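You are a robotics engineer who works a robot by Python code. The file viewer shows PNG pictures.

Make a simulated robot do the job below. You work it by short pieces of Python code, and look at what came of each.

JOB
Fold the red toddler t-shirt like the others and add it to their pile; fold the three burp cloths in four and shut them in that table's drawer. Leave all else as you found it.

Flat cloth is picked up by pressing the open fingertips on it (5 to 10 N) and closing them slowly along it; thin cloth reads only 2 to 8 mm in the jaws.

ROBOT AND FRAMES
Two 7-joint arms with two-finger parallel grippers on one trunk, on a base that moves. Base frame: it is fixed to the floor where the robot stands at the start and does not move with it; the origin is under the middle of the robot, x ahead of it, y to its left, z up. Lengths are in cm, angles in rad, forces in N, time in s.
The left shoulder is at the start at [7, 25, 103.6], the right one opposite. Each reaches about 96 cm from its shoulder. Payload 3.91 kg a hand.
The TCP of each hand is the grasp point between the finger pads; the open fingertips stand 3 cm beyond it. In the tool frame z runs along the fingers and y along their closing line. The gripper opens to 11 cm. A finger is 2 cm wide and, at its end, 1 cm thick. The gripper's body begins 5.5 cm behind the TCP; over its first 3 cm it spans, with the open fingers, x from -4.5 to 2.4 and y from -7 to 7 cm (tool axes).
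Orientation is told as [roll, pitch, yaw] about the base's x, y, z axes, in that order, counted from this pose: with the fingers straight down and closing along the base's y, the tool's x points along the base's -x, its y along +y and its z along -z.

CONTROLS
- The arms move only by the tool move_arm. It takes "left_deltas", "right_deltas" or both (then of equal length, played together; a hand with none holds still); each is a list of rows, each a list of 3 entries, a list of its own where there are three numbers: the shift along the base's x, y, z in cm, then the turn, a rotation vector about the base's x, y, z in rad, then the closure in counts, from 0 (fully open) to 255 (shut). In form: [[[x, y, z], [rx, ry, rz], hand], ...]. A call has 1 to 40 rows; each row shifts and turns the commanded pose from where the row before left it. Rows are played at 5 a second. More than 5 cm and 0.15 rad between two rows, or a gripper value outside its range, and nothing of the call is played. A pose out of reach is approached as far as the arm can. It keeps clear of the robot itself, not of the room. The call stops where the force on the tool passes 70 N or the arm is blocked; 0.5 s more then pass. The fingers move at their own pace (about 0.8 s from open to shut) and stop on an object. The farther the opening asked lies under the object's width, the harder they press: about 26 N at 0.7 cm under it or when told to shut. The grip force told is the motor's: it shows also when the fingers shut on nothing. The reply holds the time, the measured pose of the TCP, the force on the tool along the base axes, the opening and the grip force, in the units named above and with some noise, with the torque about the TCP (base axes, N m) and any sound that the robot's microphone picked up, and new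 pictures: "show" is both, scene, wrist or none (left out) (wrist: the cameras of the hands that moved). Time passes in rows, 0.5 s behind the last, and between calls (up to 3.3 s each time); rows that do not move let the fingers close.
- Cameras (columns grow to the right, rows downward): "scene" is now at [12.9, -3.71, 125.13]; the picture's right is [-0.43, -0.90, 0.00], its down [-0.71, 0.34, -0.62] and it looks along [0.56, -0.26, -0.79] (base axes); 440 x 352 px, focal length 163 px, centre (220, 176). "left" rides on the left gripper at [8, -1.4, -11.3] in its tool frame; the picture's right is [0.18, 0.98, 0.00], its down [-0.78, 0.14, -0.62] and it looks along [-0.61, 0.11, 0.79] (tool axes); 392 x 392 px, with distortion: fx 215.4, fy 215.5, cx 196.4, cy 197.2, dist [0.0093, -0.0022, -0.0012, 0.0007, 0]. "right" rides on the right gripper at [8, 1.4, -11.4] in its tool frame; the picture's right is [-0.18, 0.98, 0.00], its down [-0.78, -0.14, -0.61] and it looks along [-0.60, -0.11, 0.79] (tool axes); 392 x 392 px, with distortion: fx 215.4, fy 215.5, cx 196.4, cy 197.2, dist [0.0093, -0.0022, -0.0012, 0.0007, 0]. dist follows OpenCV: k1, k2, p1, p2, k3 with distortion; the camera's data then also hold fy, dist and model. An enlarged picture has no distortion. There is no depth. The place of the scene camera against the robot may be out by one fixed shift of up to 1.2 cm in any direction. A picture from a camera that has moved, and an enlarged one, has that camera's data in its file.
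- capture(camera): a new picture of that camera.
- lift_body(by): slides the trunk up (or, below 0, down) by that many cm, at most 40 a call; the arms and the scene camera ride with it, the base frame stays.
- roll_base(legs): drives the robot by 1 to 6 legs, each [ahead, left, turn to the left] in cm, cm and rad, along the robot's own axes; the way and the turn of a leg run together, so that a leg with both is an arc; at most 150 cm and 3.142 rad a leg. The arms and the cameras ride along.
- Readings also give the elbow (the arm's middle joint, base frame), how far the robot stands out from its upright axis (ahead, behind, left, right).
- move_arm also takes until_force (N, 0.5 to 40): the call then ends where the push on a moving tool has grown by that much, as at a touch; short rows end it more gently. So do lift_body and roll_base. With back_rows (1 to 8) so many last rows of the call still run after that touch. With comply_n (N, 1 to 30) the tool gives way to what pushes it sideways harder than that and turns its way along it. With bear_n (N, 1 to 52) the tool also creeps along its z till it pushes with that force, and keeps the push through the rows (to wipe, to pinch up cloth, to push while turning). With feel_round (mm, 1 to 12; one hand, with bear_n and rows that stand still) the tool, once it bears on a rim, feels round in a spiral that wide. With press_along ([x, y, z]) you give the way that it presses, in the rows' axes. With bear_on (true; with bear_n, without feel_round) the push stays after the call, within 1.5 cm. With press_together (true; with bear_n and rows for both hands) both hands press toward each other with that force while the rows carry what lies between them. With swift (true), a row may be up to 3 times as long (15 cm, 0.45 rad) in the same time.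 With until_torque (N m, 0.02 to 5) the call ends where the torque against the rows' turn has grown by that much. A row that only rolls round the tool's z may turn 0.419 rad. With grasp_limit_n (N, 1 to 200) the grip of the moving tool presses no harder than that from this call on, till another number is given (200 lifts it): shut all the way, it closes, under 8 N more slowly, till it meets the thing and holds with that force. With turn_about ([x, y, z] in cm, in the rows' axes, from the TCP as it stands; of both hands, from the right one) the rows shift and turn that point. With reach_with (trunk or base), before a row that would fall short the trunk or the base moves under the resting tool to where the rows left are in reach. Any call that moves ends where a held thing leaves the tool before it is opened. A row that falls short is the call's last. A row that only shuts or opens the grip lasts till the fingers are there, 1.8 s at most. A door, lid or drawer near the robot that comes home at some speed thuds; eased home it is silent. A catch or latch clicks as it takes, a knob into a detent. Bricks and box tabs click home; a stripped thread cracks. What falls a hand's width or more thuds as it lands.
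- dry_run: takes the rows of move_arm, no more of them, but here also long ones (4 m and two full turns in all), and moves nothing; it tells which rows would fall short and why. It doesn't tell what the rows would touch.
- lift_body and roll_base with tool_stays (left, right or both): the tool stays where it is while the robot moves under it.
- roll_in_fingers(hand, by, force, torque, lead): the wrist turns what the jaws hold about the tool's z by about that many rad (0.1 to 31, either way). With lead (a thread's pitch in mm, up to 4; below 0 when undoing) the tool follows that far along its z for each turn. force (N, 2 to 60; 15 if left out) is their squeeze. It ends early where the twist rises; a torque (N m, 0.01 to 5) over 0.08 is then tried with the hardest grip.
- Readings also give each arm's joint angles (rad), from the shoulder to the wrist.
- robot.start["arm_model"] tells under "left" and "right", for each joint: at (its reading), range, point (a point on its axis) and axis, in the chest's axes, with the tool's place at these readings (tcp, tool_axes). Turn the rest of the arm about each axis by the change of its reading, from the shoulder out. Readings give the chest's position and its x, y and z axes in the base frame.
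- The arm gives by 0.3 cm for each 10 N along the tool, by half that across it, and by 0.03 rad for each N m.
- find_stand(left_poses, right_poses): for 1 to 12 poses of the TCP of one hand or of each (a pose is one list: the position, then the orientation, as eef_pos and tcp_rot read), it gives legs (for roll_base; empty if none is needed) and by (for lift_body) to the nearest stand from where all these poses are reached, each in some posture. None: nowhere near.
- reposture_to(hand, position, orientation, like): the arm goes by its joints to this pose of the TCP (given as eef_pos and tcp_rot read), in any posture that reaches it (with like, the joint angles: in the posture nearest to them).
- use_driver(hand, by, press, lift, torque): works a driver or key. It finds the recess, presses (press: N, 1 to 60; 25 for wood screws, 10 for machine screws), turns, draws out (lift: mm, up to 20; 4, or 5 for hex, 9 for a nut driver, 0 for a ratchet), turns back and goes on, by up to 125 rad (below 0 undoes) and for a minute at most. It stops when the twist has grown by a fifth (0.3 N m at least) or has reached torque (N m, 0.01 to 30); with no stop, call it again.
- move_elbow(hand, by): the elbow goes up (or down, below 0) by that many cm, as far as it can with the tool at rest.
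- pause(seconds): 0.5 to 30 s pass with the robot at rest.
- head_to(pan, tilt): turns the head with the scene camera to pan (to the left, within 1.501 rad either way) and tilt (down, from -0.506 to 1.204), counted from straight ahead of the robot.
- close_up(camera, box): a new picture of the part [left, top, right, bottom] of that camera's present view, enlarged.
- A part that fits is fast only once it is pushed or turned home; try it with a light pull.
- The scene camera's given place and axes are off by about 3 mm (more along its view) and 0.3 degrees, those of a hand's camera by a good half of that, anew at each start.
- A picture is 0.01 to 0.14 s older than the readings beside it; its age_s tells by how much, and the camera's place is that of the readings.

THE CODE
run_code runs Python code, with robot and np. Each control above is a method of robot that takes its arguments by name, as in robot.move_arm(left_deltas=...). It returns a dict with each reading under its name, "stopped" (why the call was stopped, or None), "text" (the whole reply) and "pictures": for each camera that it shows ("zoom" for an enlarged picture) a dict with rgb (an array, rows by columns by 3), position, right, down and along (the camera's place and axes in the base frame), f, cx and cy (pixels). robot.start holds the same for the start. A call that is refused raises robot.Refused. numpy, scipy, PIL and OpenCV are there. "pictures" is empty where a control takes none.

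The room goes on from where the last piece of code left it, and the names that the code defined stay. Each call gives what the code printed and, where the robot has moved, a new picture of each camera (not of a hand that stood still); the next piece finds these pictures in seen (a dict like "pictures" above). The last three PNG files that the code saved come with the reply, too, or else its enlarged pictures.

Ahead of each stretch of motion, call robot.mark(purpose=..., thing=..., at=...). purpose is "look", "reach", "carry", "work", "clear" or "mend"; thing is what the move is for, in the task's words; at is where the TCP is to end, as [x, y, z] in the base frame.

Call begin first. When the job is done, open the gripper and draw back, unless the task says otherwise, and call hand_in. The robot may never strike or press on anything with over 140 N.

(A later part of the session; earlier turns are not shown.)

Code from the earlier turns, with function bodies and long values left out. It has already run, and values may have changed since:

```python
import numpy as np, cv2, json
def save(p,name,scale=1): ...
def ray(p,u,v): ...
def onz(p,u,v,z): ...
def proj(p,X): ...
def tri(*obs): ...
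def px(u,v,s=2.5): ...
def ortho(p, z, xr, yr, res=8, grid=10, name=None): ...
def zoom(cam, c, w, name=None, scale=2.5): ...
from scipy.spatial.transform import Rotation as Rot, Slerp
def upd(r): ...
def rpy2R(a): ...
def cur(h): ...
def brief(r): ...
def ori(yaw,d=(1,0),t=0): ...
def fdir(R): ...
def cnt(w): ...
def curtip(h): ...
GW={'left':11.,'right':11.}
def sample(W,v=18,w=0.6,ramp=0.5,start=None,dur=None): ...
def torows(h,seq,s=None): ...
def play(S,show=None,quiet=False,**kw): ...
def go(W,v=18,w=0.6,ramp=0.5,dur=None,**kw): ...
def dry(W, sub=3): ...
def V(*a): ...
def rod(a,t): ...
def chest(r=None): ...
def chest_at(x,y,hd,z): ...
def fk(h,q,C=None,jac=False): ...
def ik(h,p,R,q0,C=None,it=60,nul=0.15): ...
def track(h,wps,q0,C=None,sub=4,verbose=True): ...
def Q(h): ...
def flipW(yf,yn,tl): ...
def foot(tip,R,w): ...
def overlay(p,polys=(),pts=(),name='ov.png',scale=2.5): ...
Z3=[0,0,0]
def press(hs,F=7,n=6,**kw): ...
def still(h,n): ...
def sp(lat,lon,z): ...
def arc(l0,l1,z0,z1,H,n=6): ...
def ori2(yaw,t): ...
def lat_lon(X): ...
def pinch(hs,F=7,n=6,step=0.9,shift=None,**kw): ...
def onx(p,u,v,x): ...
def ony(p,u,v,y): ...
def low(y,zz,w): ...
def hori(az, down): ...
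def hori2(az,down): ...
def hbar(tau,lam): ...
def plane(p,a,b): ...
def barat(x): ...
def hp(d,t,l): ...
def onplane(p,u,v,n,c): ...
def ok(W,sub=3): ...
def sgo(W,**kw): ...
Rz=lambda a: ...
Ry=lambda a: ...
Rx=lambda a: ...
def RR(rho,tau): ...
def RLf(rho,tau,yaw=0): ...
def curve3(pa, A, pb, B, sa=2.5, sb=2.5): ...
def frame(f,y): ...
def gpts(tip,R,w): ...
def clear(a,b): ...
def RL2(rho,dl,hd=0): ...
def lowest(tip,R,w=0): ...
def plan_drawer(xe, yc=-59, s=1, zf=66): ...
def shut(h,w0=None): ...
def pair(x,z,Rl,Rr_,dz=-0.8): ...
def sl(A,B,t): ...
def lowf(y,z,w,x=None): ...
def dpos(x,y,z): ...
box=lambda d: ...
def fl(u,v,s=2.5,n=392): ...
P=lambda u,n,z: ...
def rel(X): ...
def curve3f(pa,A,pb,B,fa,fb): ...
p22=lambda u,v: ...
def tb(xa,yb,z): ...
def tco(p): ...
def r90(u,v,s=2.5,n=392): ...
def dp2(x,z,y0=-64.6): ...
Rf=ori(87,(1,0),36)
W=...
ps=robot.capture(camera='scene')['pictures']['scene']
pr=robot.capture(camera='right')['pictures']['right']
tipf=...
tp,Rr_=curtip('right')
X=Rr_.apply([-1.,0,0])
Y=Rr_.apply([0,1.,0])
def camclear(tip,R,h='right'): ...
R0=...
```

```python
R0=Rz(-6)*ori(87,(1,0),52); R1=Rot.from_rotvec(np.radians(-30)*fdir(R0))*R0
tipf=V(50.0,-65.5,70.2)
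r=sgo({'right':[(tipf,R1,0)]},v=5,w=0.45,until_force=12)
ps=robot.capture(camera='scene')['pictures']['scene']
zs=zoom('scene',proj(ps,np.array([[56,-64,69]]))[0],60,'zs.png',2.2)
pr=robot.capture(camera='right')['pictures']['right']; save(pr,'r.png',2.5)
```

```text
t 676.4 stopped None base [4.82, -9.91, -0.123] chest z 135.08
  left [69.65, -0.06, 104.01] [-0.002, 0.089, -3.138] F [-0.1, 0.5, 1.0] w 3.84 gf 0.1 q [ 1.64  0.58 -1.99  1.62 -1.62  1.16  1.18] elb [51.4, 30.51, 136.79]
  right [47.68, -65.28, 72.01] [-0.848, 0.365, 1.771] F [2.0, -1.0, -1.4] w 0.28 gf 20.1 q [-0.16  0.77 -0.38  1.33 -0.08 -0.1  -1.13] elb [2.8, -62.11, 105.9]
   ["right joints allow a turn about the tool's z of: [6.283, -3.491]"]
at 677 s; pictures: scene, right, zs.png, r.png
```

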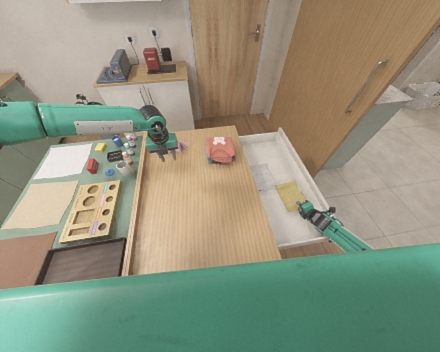

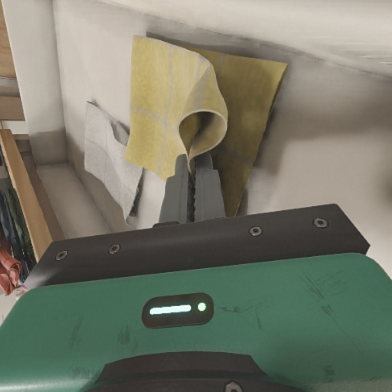

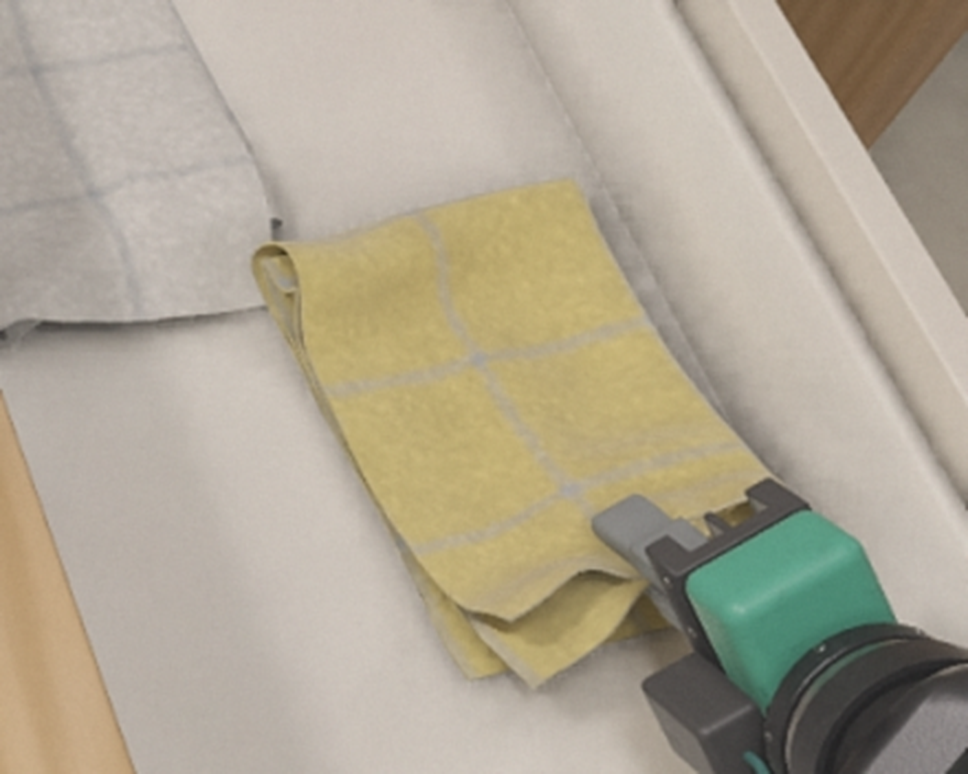

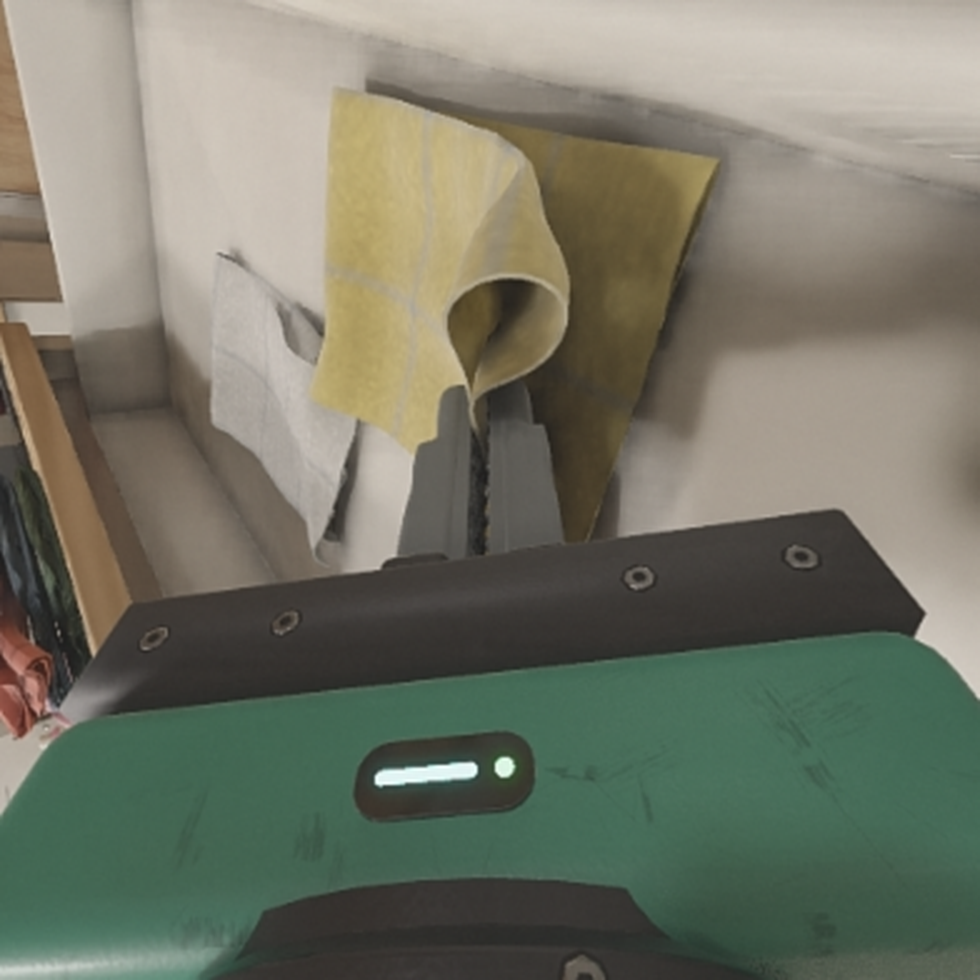

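```python
tp,Rr_=curtip('right')
b=(tp+V(0.4,0.3,0.2),Rr_,1.8)
c=(tp-4.2*fdir(Rr_)+V(-0.3,0.3,-0.2),Rr_,1.8)
d=(V(45,-60,84),sl(Rr_,ori(87,(1,0.3),40),0.7),2.8)
print(camclear(*b[:2]),camclear(*c[:2]),camclear(*d[:2]))
robot.mark(purpose='clear',thing='yellow burp cloth',at=(d[0]-3*fdir(d[1])).round(1).tolist())
r=go({'right':[b]},dur=0.6,quiet=True)
r=sgo({'right':[c,d]},v=10)
ps=robot.capture(camera='scene')['pictures']['scene']
zs=zoom('scene',proj(ps,np.array([[60,-62,68]]))[0],70,'zs.png',2.2)
pr=robot.capture(camera='right')['pictures']['right']; save(pr,'r.png',2.5)
zp=zoom('scene',proj(ps,np.array([[102,2,82]]))[0],60,'zp.png',2.2)
```

```text
(array([ 39.2, -72.8,  82. ]), np.float64(1.8)) (array([ 35.3, -72.5,  84.2]), np.float64(4.0)) (array([ 34.5, -70.4,  93.9]), np.float64(13.9))
t 680.3 stopped None base [4.82, -9.9, -0.123] chest z 135.1
  left [69.63, -0.08, 104.02] [-0.002, 0.089, -3.138] F [-0.3, 0.8, 0.9] w 3.84 gf 0.0 q [ 1.64  0.58 -1.99  1.62 -1.62  1.16  1.18] elb [51.4, 30.51, 136.79]
  right [43.06, -60.3, 86.23] [-0.737, -0.04, 1.656] F [1.8, -0.8, -1.3] w 2.69 gf 0.1 q [-0.37  1.22 -0.38  1.89  0.38 -0.34 -0.8 ] elb [0.99, -71.99, 121.1]
   ["right joints allow a turn about the tool's z of: [5.585, -3.665]"]
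at 680 s; pictures: scene, right, zs.png, r.png, zp.png
```

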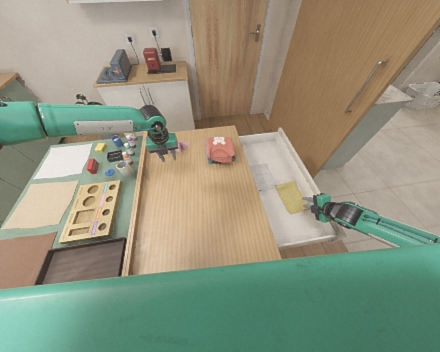

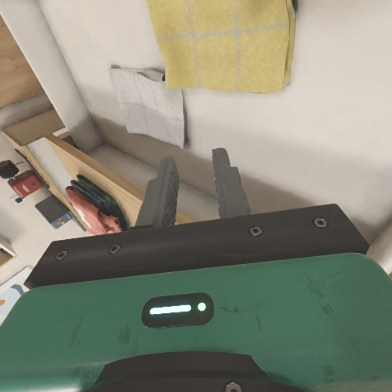

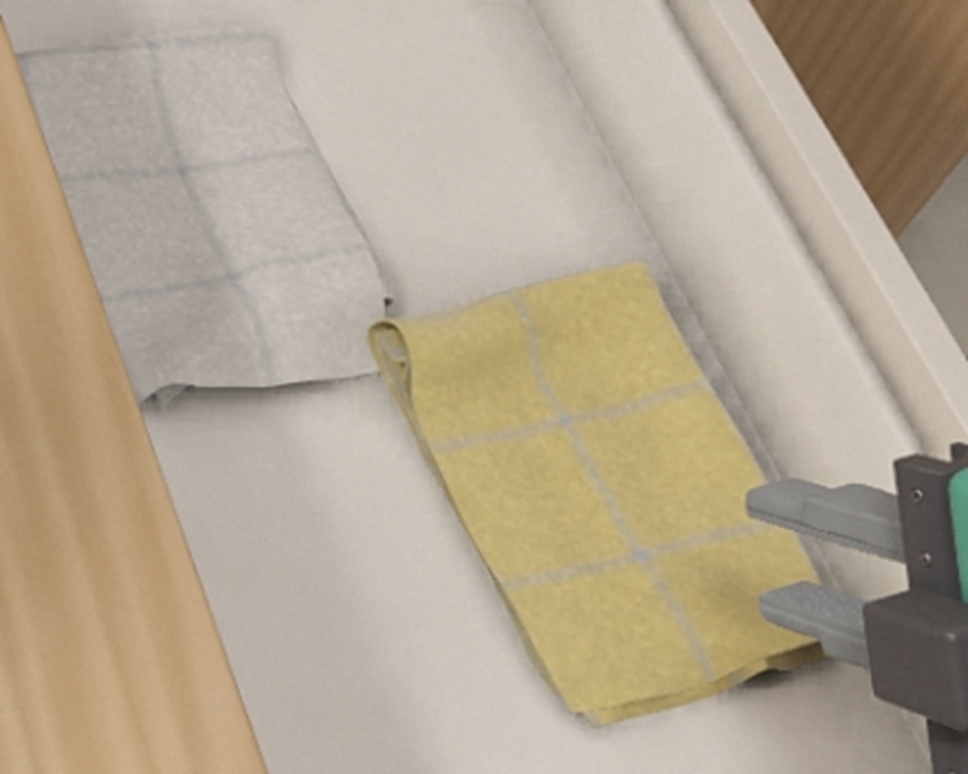

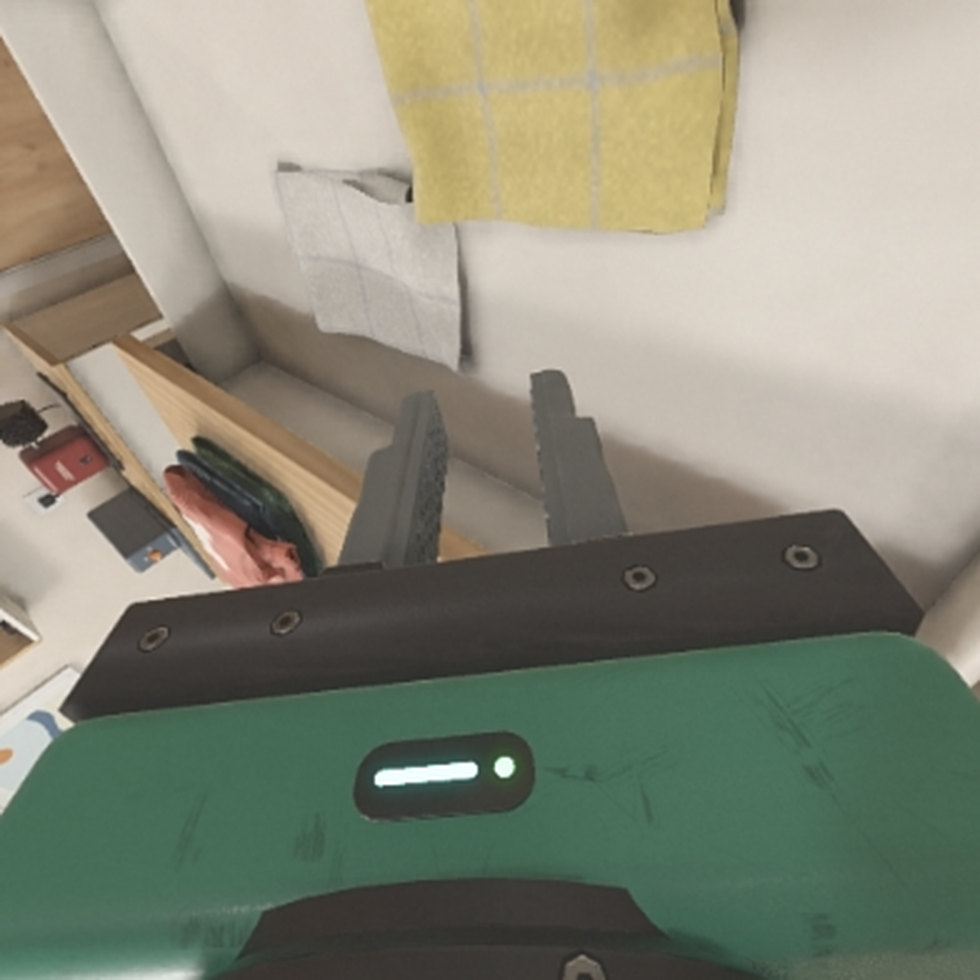

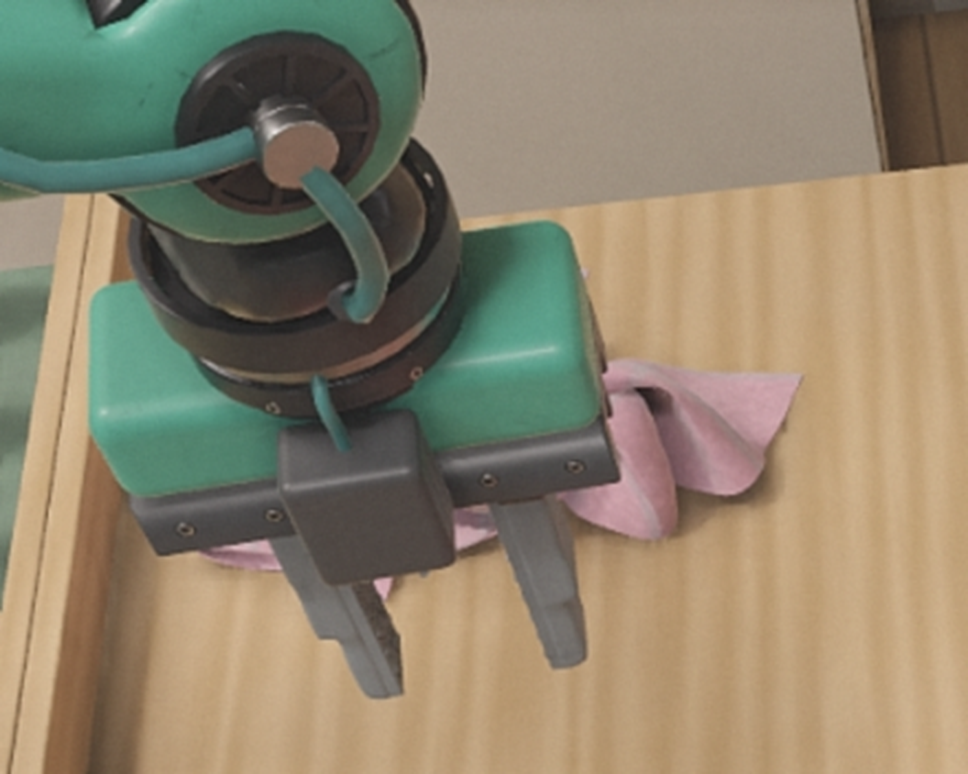

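```python
WL=[(V(77,3,98),ori(180,(1,0),25),3),(V(85,5,93),ori(176,(1,0),42),3)]
WR=[(V(51,-50,95),ori(85,(1,1),48),2.8),(V(58,-34,104),ori(72,(0.45,1),68),2.8)]
robot.mark(purpose='reach',thing='corner of the pink burp cloth',at=[92,6,83])
r=sgo({'left':WL,'right':WR},v=17,w=0.6)
ps=robot.capture(camera='scene')['pictures']['scene']
pl=robot.capture(camera='left')['pictures']['left']
pr=robot.capture(camera='right')['pictures']['right']
zl=zoom('left',proj(pl,np.array([[101,3,82]]))[0],230,'zl.png',2.5)
zr=zoom('right',proj(pr,np.array([[101,3,82]]))[0],75); save(np.ascontiguousarray(zr['rgb'][::-1,::-1]),'zr.png',2.5)
zs=zoom('scene',proj(ps,np.array([[101,3,82]]))[0],55,'zs.png',2.2)
```

```text
t 683.6 stopped None base [4.82, -9.91, -0.123] chest z 135.08
  left [82.98, 4.99, 95.2] [-0.063, 0.73, 3.046] F [-0.2, 0.9, 0.9] w 3.01 gf 0.0 q [ 1.45  0.56 -2.08  1.4  -2.52  0.77  1.54] elb [51.39, 29.91, 130.0]
  right [56.87, -36.48, 105.16] [-0.267, -1.177, 1.438] F [1.5, -0.3, -3.0] w 2.69 gf 0.0 q [ 0.44  0.98 -0.73  1.86  2.02 -0.71 -1.26] elb [16.19, -69.11, 114.82]
   ["left joints allow a turn about the tool's z of: [4.887, -2.269]", "right joints allow a turn about the tool's z of: [4.887, -1.745]"]
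at 684 s; pictures: scene, right, left, zl.png, zr.png, zs.png
```

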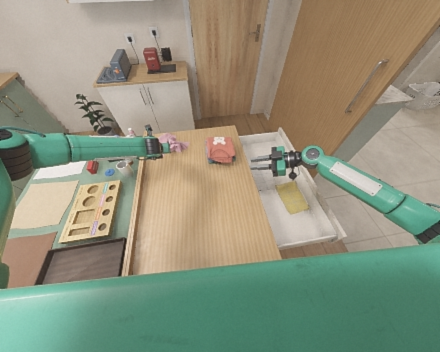

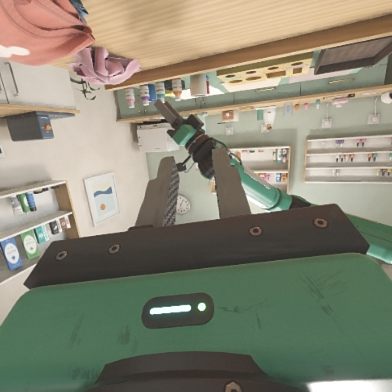

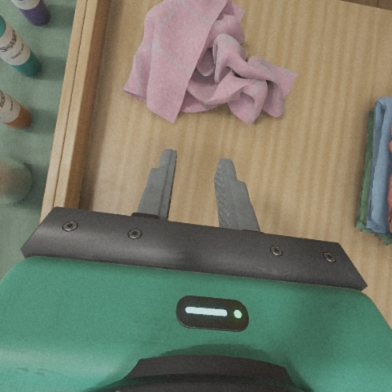

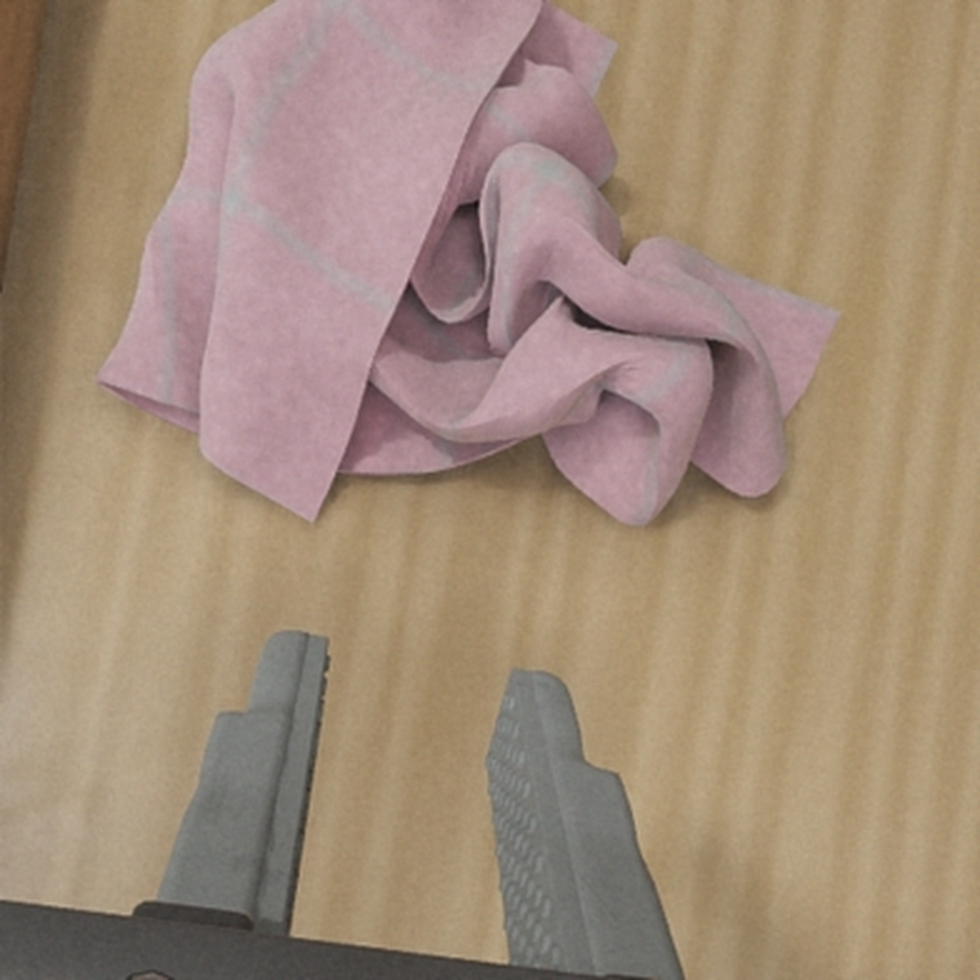

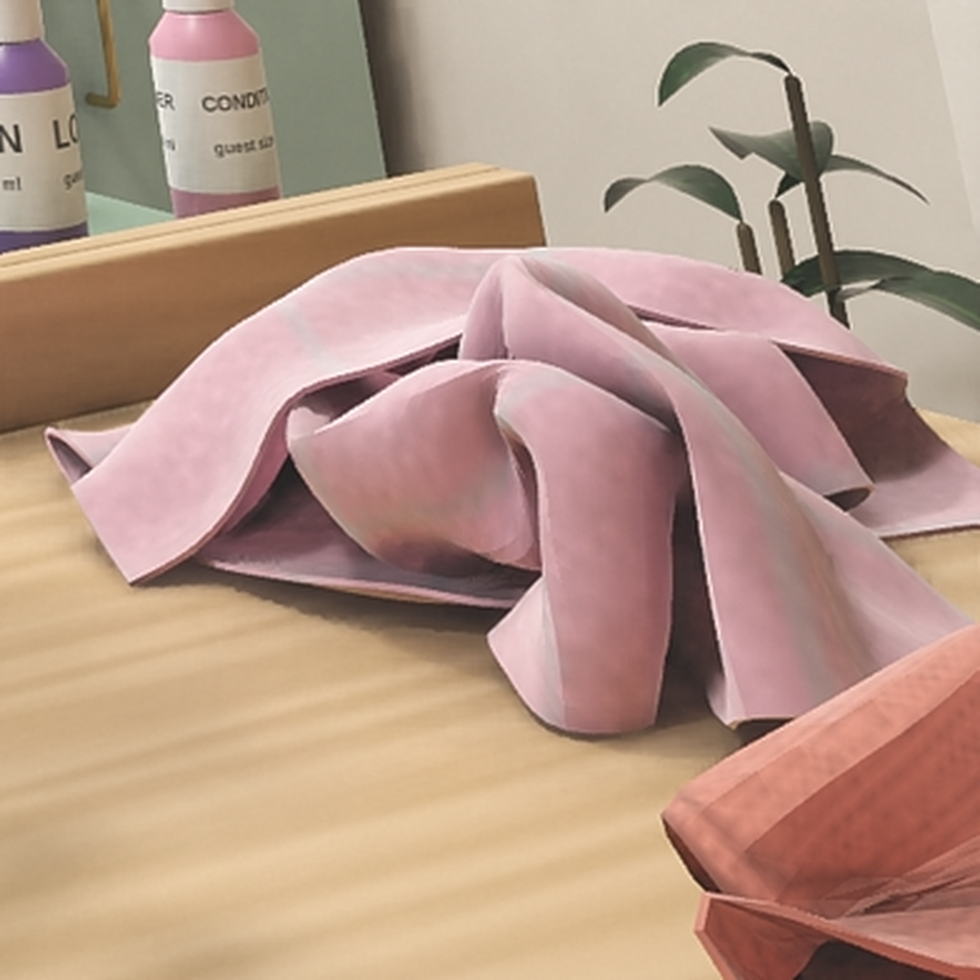

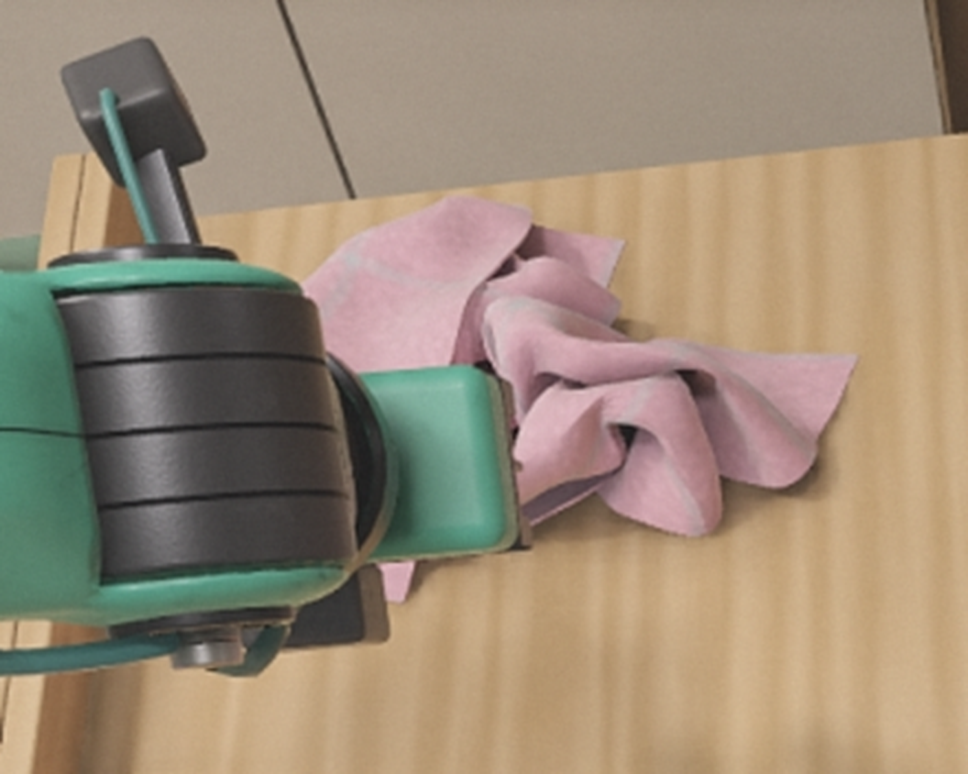

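```python
print('corner',tri((zl,*px(313,521)),(zr,*fl(131,583))))
print('left bend',tri((zl,*px(200,450)),(zr,*fl(73,487))))
print('under fold',tri((zl,*px(98,380)),(zr,*fl(47,432))))
print('right edge'); curve3f(zl,[(325,495),(338,470),(355,425),(372,365),(392,310),(420,250),(460,150),(495,85)],zr,[(131,583),(200,545),(240,495),(280,412),(320,385),(400,357),(460,335),(640,315)],px,fl)
print('under edge'); curve3f(zl,[(345,472),(420,472),(500,450)],zr,[(195,560),(300,583),(420,602),(510,607)],px,fl)
print('far corner',onz(zl,*px(838,315),80.2).round(1),'other',onz(zl,*px(617,42),80.2).round(1))
print('line on right edge',tri((zl,*px(392,305)),(zr,*fl(318,378))),'cross',tri((zl,*px(228,200)),(zr,*fl(285,298))))
```

```text
corner (array([94.08,  7.56, 80.04]), [0.83, 0.83])
left bend (array([95.65, 11.2 , 80.82]), [0.83, 0.83])
under fold (array([97.5 , 14.47, 80.96]), [0.89, 0.89])
right edge
(325, 495) -> [131. 583.] [94.6  7.5 80.1] [0.39, 0.39]
(338, 470) -> [136. 580.] [95.   7.3 80.2] [0.01, 0.01]
(355, 425) -> [193. 549.] [96.3  6.9 80.7] [0.01, 0.01]
(372, 365) -> [246. 484.] [97.7  6.5 81.8] [0.01, 0.01]
(392, 310) -> [281. 411.] [98.6  6.  83.2] [0.01, 0.01]
(420, 250) -> [350. 374.] [100.1   5.4  83.8] [0.0, 0.0]
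(460, 150) -> [466. 334.] [102.8   4.5  84.3] [0.01, 0.01]
(495, 85) -> [566. 323.] [104.9   3.6  84.3] [0.02, 0.02]
under edge
(345, 472) -> [195. 560.] [95.5  6.8 80.4] [0.64, 0.64]
(420, 472) -> [202. 562.] [94.8  4.7 81.2] [0.01, 0.01]
(500, 450) -> [325. 587.] [95.8  2.3 81.2] [0.0, 0.0]
far corner [102.3  -9.   80.2] other [111.   -0.8  80.2]
line on right edge (array([98.99,  5.79, 83.55]), [0.48, 0.48]) cross (array([101.97,  10.53,  83.67]), [0.97, 0.97])
at 684 s; pictures: none, as the robot has not moved
```

```python
pl0=pl; zl0=zl
print('corner',onz(zl,*px(313,521),80.2).round(2),'rail foot',[onz(pl,u,v,80).round(1) for u,v in((97,90),(84,170))],'rail top in',[onz(pl,u,v,84.5).round(1) for u,v in((86,70),(72,170))])
azp=-14; uP=V(np.cos(np.radians(azp)),np.sin(np.radians(azp)),0); nP=V(-uP[1],uP[0],0)
RP=ori(180+azp,uP,42)
Cp=onz(zl,*px(313,521),80.2)
pre=(Cp+1.4*nP-0.8*uP+V(0,0,4.3),RP,3.2)
fin=(Cp+1.4*nP+1.7*uP+V(0,0,0.6),RP,3.2)
g=gpts(*fin); print('max y of low parts',g[g[:,2]<86][:,1].max(),lowest(*fin), ok({'left':[pre,fin]}))
robot.mark(purpose='reach',thing='corner of the pink burp cloth',at=(fin[0]-3*fdir(RP)).round(1).tolist())
r=sgo({'left':[pre]},v=12)
pl=robot.capture(camera='left')['pictures']['left']
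zl=zoom('left',(196,130),170,'zl.png',2.5)
```

```text
corner [93.26  7.96 80.2 ] rail foot [array([96.7, 18.5, 80. ]), array([85.7, 19. , 80. ])] rail top in [array([96.5, 18. , 84.5]), array([85. , 18.2, 84.5])]
max y of low parts 18.124593639576812 80.13086939364113 True
t 686.1 stopped None base [4.82, -9.91, -0.123] chest z 135.13
  left [90.92, 10.12, 86.73] [-0.002, 0.733, 2.897] F [0.0, 0.9, 1.0] w 3.01 gf 0.1 q [ 1.28  0.44 -2.1   0.84 -2.06  0.25  0.93] elb [51.42, 25.7, 123.61]
  right [56.87, -36.5, 105.14] [-0.269, -1.177, 1.44] F [2.0, -0.2, -2.7] w 2.69 gf 0.0 q [ 0.44  0.98 -0.73  1.86  2.02 -0.71 -1.27] elb [16.2, -69.01, 114.81]
   ["left joints allow a turn about the tool's z of: [4.538, -3.142]"]
at 686 s; pictures: scene, left, zl.png
```

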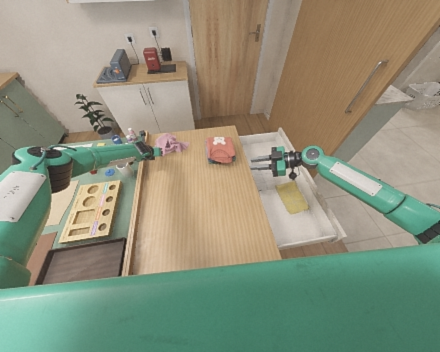

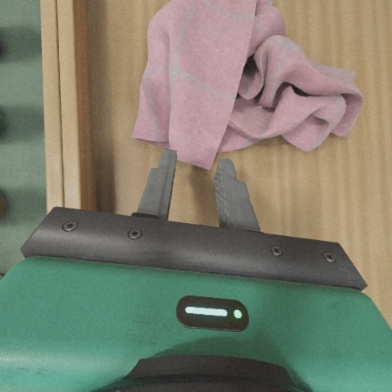

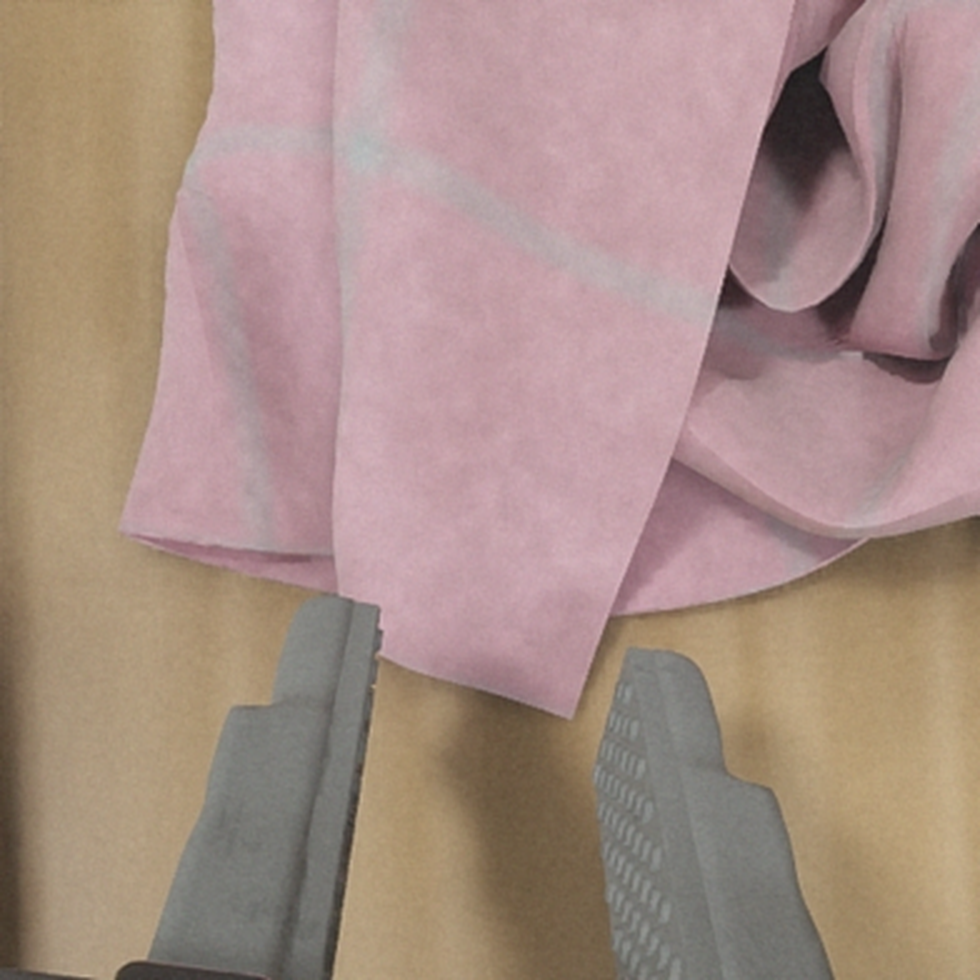

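```python
tp,Rl_=curtip('left')
def un(X): return 'u %.2f n %.2f z %.2f'%((X-tp)@uP,(X-tp)@nP,X[2])
for n,a,b in (('corner',(313,521),(572,718)),('under fold',(98,380),(120,528)),('under edge at right edge',(337,472),(608,616)),('line',(392,305),(716,305))):
    X,e=tri((zl0,*px(*a)),(zl,*px(*b))); print(n,X.round(2),e,un(X))
for n,b in (('corner',(572,718)),('bottom edge',(450,680)),('bottom edge',(383,655)),('under edge R',(608,616)),('under edge L',(338,594))):
    print(n,[un(onz(zl,*px(*b),zz)) for zz in (80.2,80.8)])
print(tp)
```

```text
corner [93.02  7.92 80.76] [0.01, 0.01] u 0.56 n -1.63 z 80.76
under fold [96.37 14.68 81.5 ] [0.01, 0.01] u 2.18 n 5.73 z 81.50
under edge at right edge [94.5   7.27 81.21] [0.03, 0.03] u 2.16 n -1.90 z 81.21
line [97.92  6.02 84.4 ] [0.0, 0.0] u 5.77 n -2.29 z 84.40
corner ['u 0.67 n -1.71 z 80.20', 'u 0.55 n -1.62 z 80.80']
bottom edge ['u 0.98 n 0.40 z 80.20', 'u 0.84 n 0.43 z 80.80']
bottom edge ['u 1.22 n 1.55 z 80.20', 'u 1.07 n 1.54 z 80.80']
under edge R ['u 2.49 n -2.09 z 80.20', 'u 2.31 n -1.99 z 80.80']
under edge L ['u 2.10 n 2.42 z 80.20', 'u 1.93 n 2.39 z 80.80']
[92.87  9.64 84.5 ]
at 686 s; pictures: none, as the robot has not moved
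```

```python
az2=-21; u2=V(np.cos(np.radians(az2)),np.sin(np.radians(az2)),0)
RP2=ori(180+az2,u2,36)
T=tp+2.2*uP-0.45*nP; T[2]=81.7
g=gpts(T-V(0,0,.8),RP2,2.9); m=(g[:,1]>17.5); print('low near rail',g[m][:,2].min() if m.any() else None)
r=sgo({'left':[(T+V(0,0,1.0)-0.4*uP,RP2,2.9),(T,RP2,2.9)]},v=5,quiet=True)
robot.mark(purpose='work',thing='pinch the corner of the pink burp cloth',at=(T-V(0,0,.8)-3*fdir(RP2)).round(1).tolist())
r=press(['left'],F=6,n=7,press_along=[0,0,-1])
pl=robot.capture(camera='left')['pictures']['left']
zl=zoom('left',(196,140),130,'zl.png',2.5)
print(curtip('left')[0])
```

```text
low near rail 85.13161081687093
t 690.4 stopped None base [4.82, -9.91, -0.123] chest z 135.09
  left [93.39, 9.27, 83.46] [0.002, 0.637, 2.775] F [0.5, 1.2, 6.8] w 2.94 gf 0.1 q [ 1.1   0.24 -1.7   0.3  -1.23  0.44 -0.38] elb [50.41, 17.6, 116.9]
  right [56.82, -36.53, 105.14] [-0.269, -1.176, 1.442] F [1.6, -0.4, -2.9] w 2.69 gf 0.1 q [ 0.44  0.98 -0.73  1.86  2.02 -0.71 -1.26] elb [16.2, -69.0, 114.7]
   ["left joints allow a turn about the tool's z of: [2.618, -3.491]"]
[95.05  8.62 81.05]
at 690 s; pictures: scene, left, zl.png
```

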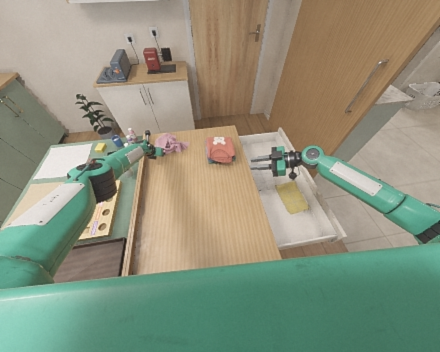

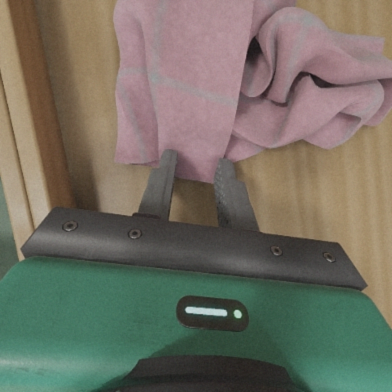

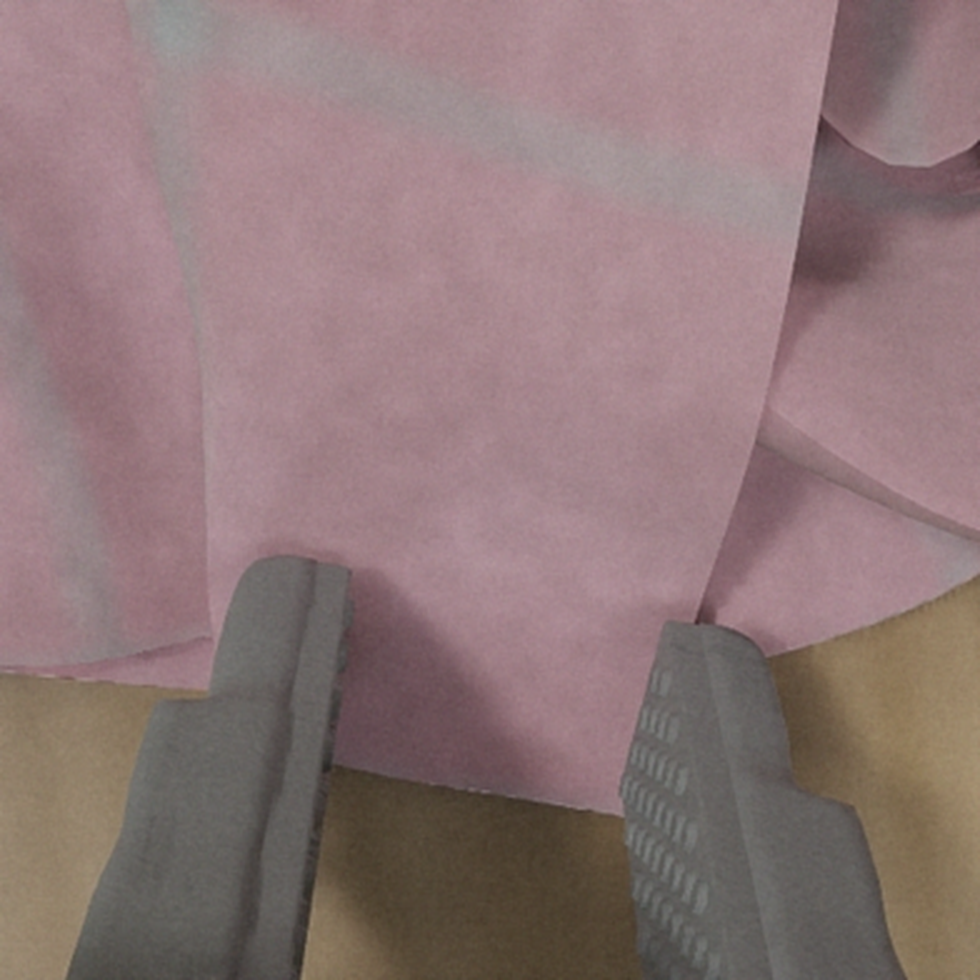

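```python
rows=[[Z3,Z3,int(round(cnt(w)))] for w in (2.3,1.7,1.1,0.5)]+[[Z3,Z3,255]]
r=upd(robot.move_arm(left_deltas=rows,bear_n=6,press_along=[0,0,-1]))
if r['stopped'] or r['left_grip_width']>0.9: r=upd(robot.move_arm(left_deltas=[[Z3,Z3,255]]*2))
GW['left']=0; brief(r)
pl=robot.capture(camera='left')['pictures']['left']
zl=zoom('left',(196,140),130,'zl.png',2.5)
pr=robot.capture(camera='right')['pictures']['right']
zr=zoom('right',proj(pr,np.array([[95,8,82]]))[0],40); save(np.ascontiguousarray(zr['rgb'][::-1,::-1]),'zr.png',2.5)
```

```text
t 697.2 stopped None base [4.82, -9.91, -0.123] chest z 135.09
  left [93.37, 9.24, 83.44] [-0.004, 0.635, 2.773] F [-0.4, 1.1, 7.0] w 0.48 gf 2.9 q [ 1.1   0.24 -1.71  0.31 -1.24  0.44 -0.35] elb [50.39, 17.7, 117.0]
  right [56.85, -36.52, 105.15] [-0.269, -1.176, 1.44] F [1.8, 0.0, -2.8] w 2.69 gf 0.1 q [ 0.44  0.98 -0.73  1.86  2.02 -0.71 -1.26] elb [16.2, -69.09, 114.81]
   ["left joints allow a turn about the tool's z of: [2.618, -3.491]"]
at 697 s; pictures: scene, left, zl.png, zr.png
```

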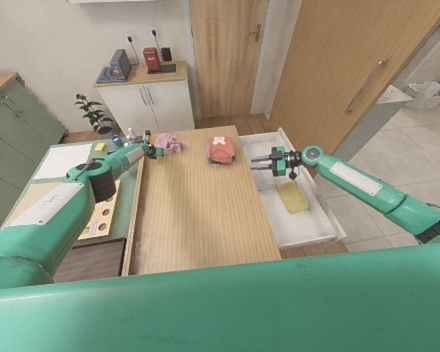

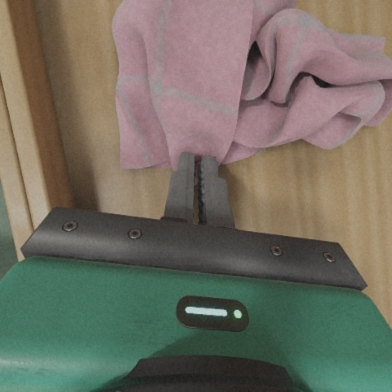

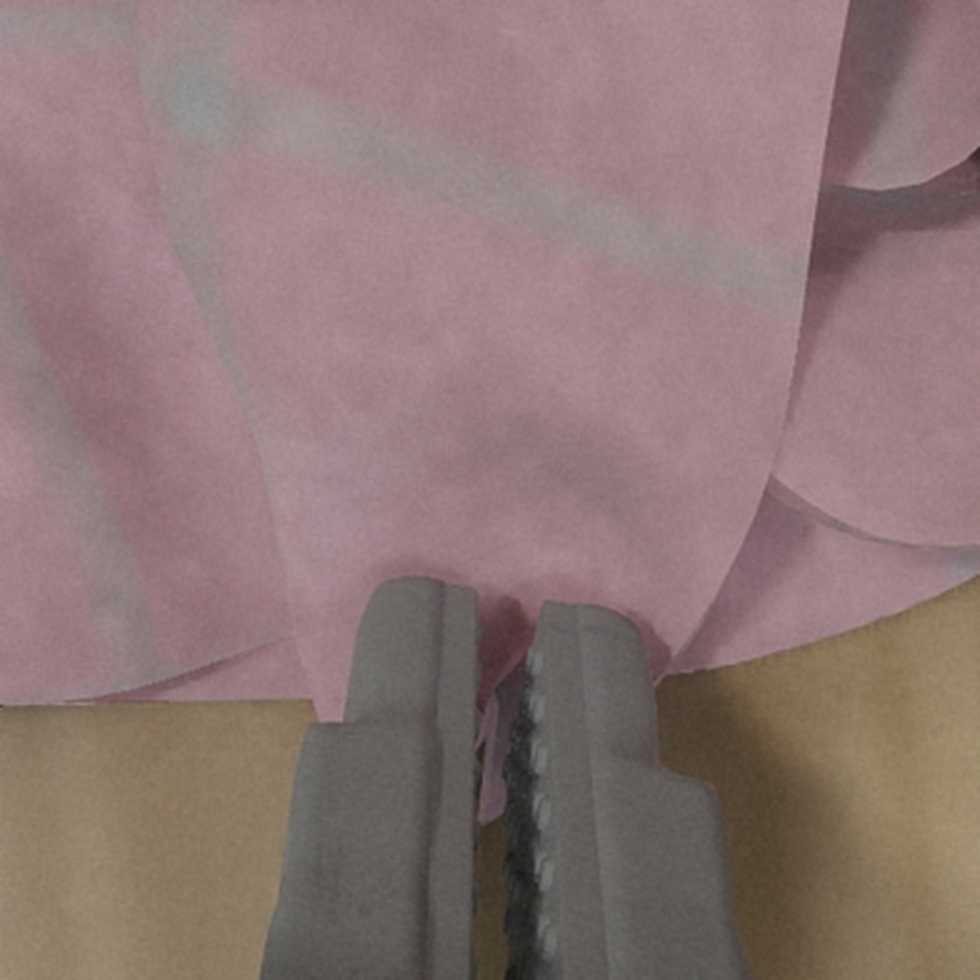

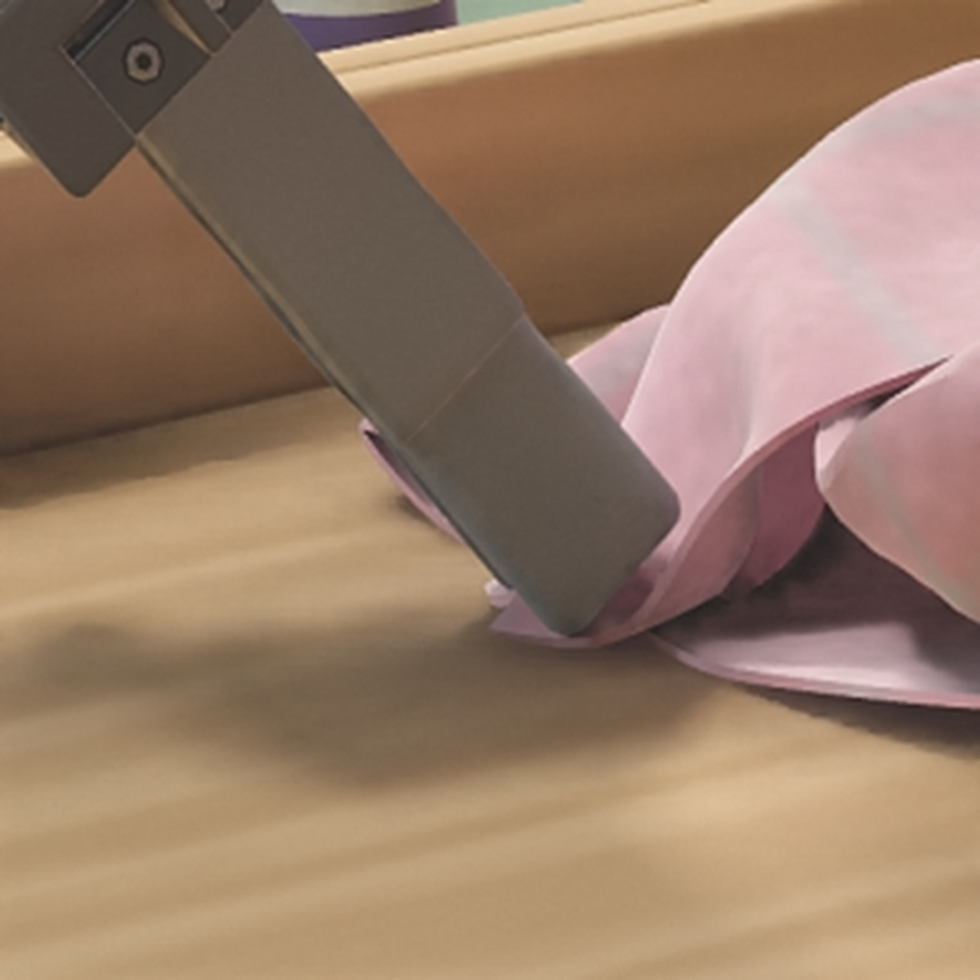

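```python
r=upd(robot.move_arm(left_deltas=[[[0,0,0.1],Z3,255],[[0,0,0.15],Z3,255],[[0,0,0.2],Z3,255]])); print(r['left_grip_width'],r['left_finger_force'])
robot.mark(purpose='carry',thing='pink burp cloth (lift by its corner to let it hang)',at=[60,-9,152])
r=sgo({'left':[(V(93.5,7.5,86),ori(159,u2,35),0),(V(89,5,95),ori(155,u2,30),0)]},v=10)
pl=robot.capture(camera='left')['pictures']['left']; save(pl,'l.png',2.5)
pr=robot.capture(camera='right')['pictures']['right']
zr=zoom('right',proj(pr,np.array([[93,5,89]]))[0],90); save(np.ascontiguousarray(zr['rgb'][::-1,::-1]),'zr.png',2.5)
```

```text
0.18 25.6
t 701.1 stopped None base [4.82, -9.91, -0.123] chest z 135.05
  left [87.47, 5.49, 97.78] [-0.047, 0.522, 2.691] F [-0.1, 0.9, 0.7] w 0.18 gf 25.8 q [ 1.53  0.52 -2.11  1.16 -1.69  0.57  0.5 ] elb [52.29, 28.29, 132.69]
  right [56.88, -36.5, 105.14] [-0.269, -1.176, 1.44] F [1.6, -0.1, -3.1] w 2.69 gf 0.0 q [ 0.44  0.98 -0.73  1.86  2.02 -0.71 -1.26] elb [16.2, -69.09, 114.81]
   ["left joints allow a turn about the tool's z of: [3.491, -2.618]"]
at 701 s; pictures: scene, left, l.png, zr.png
```

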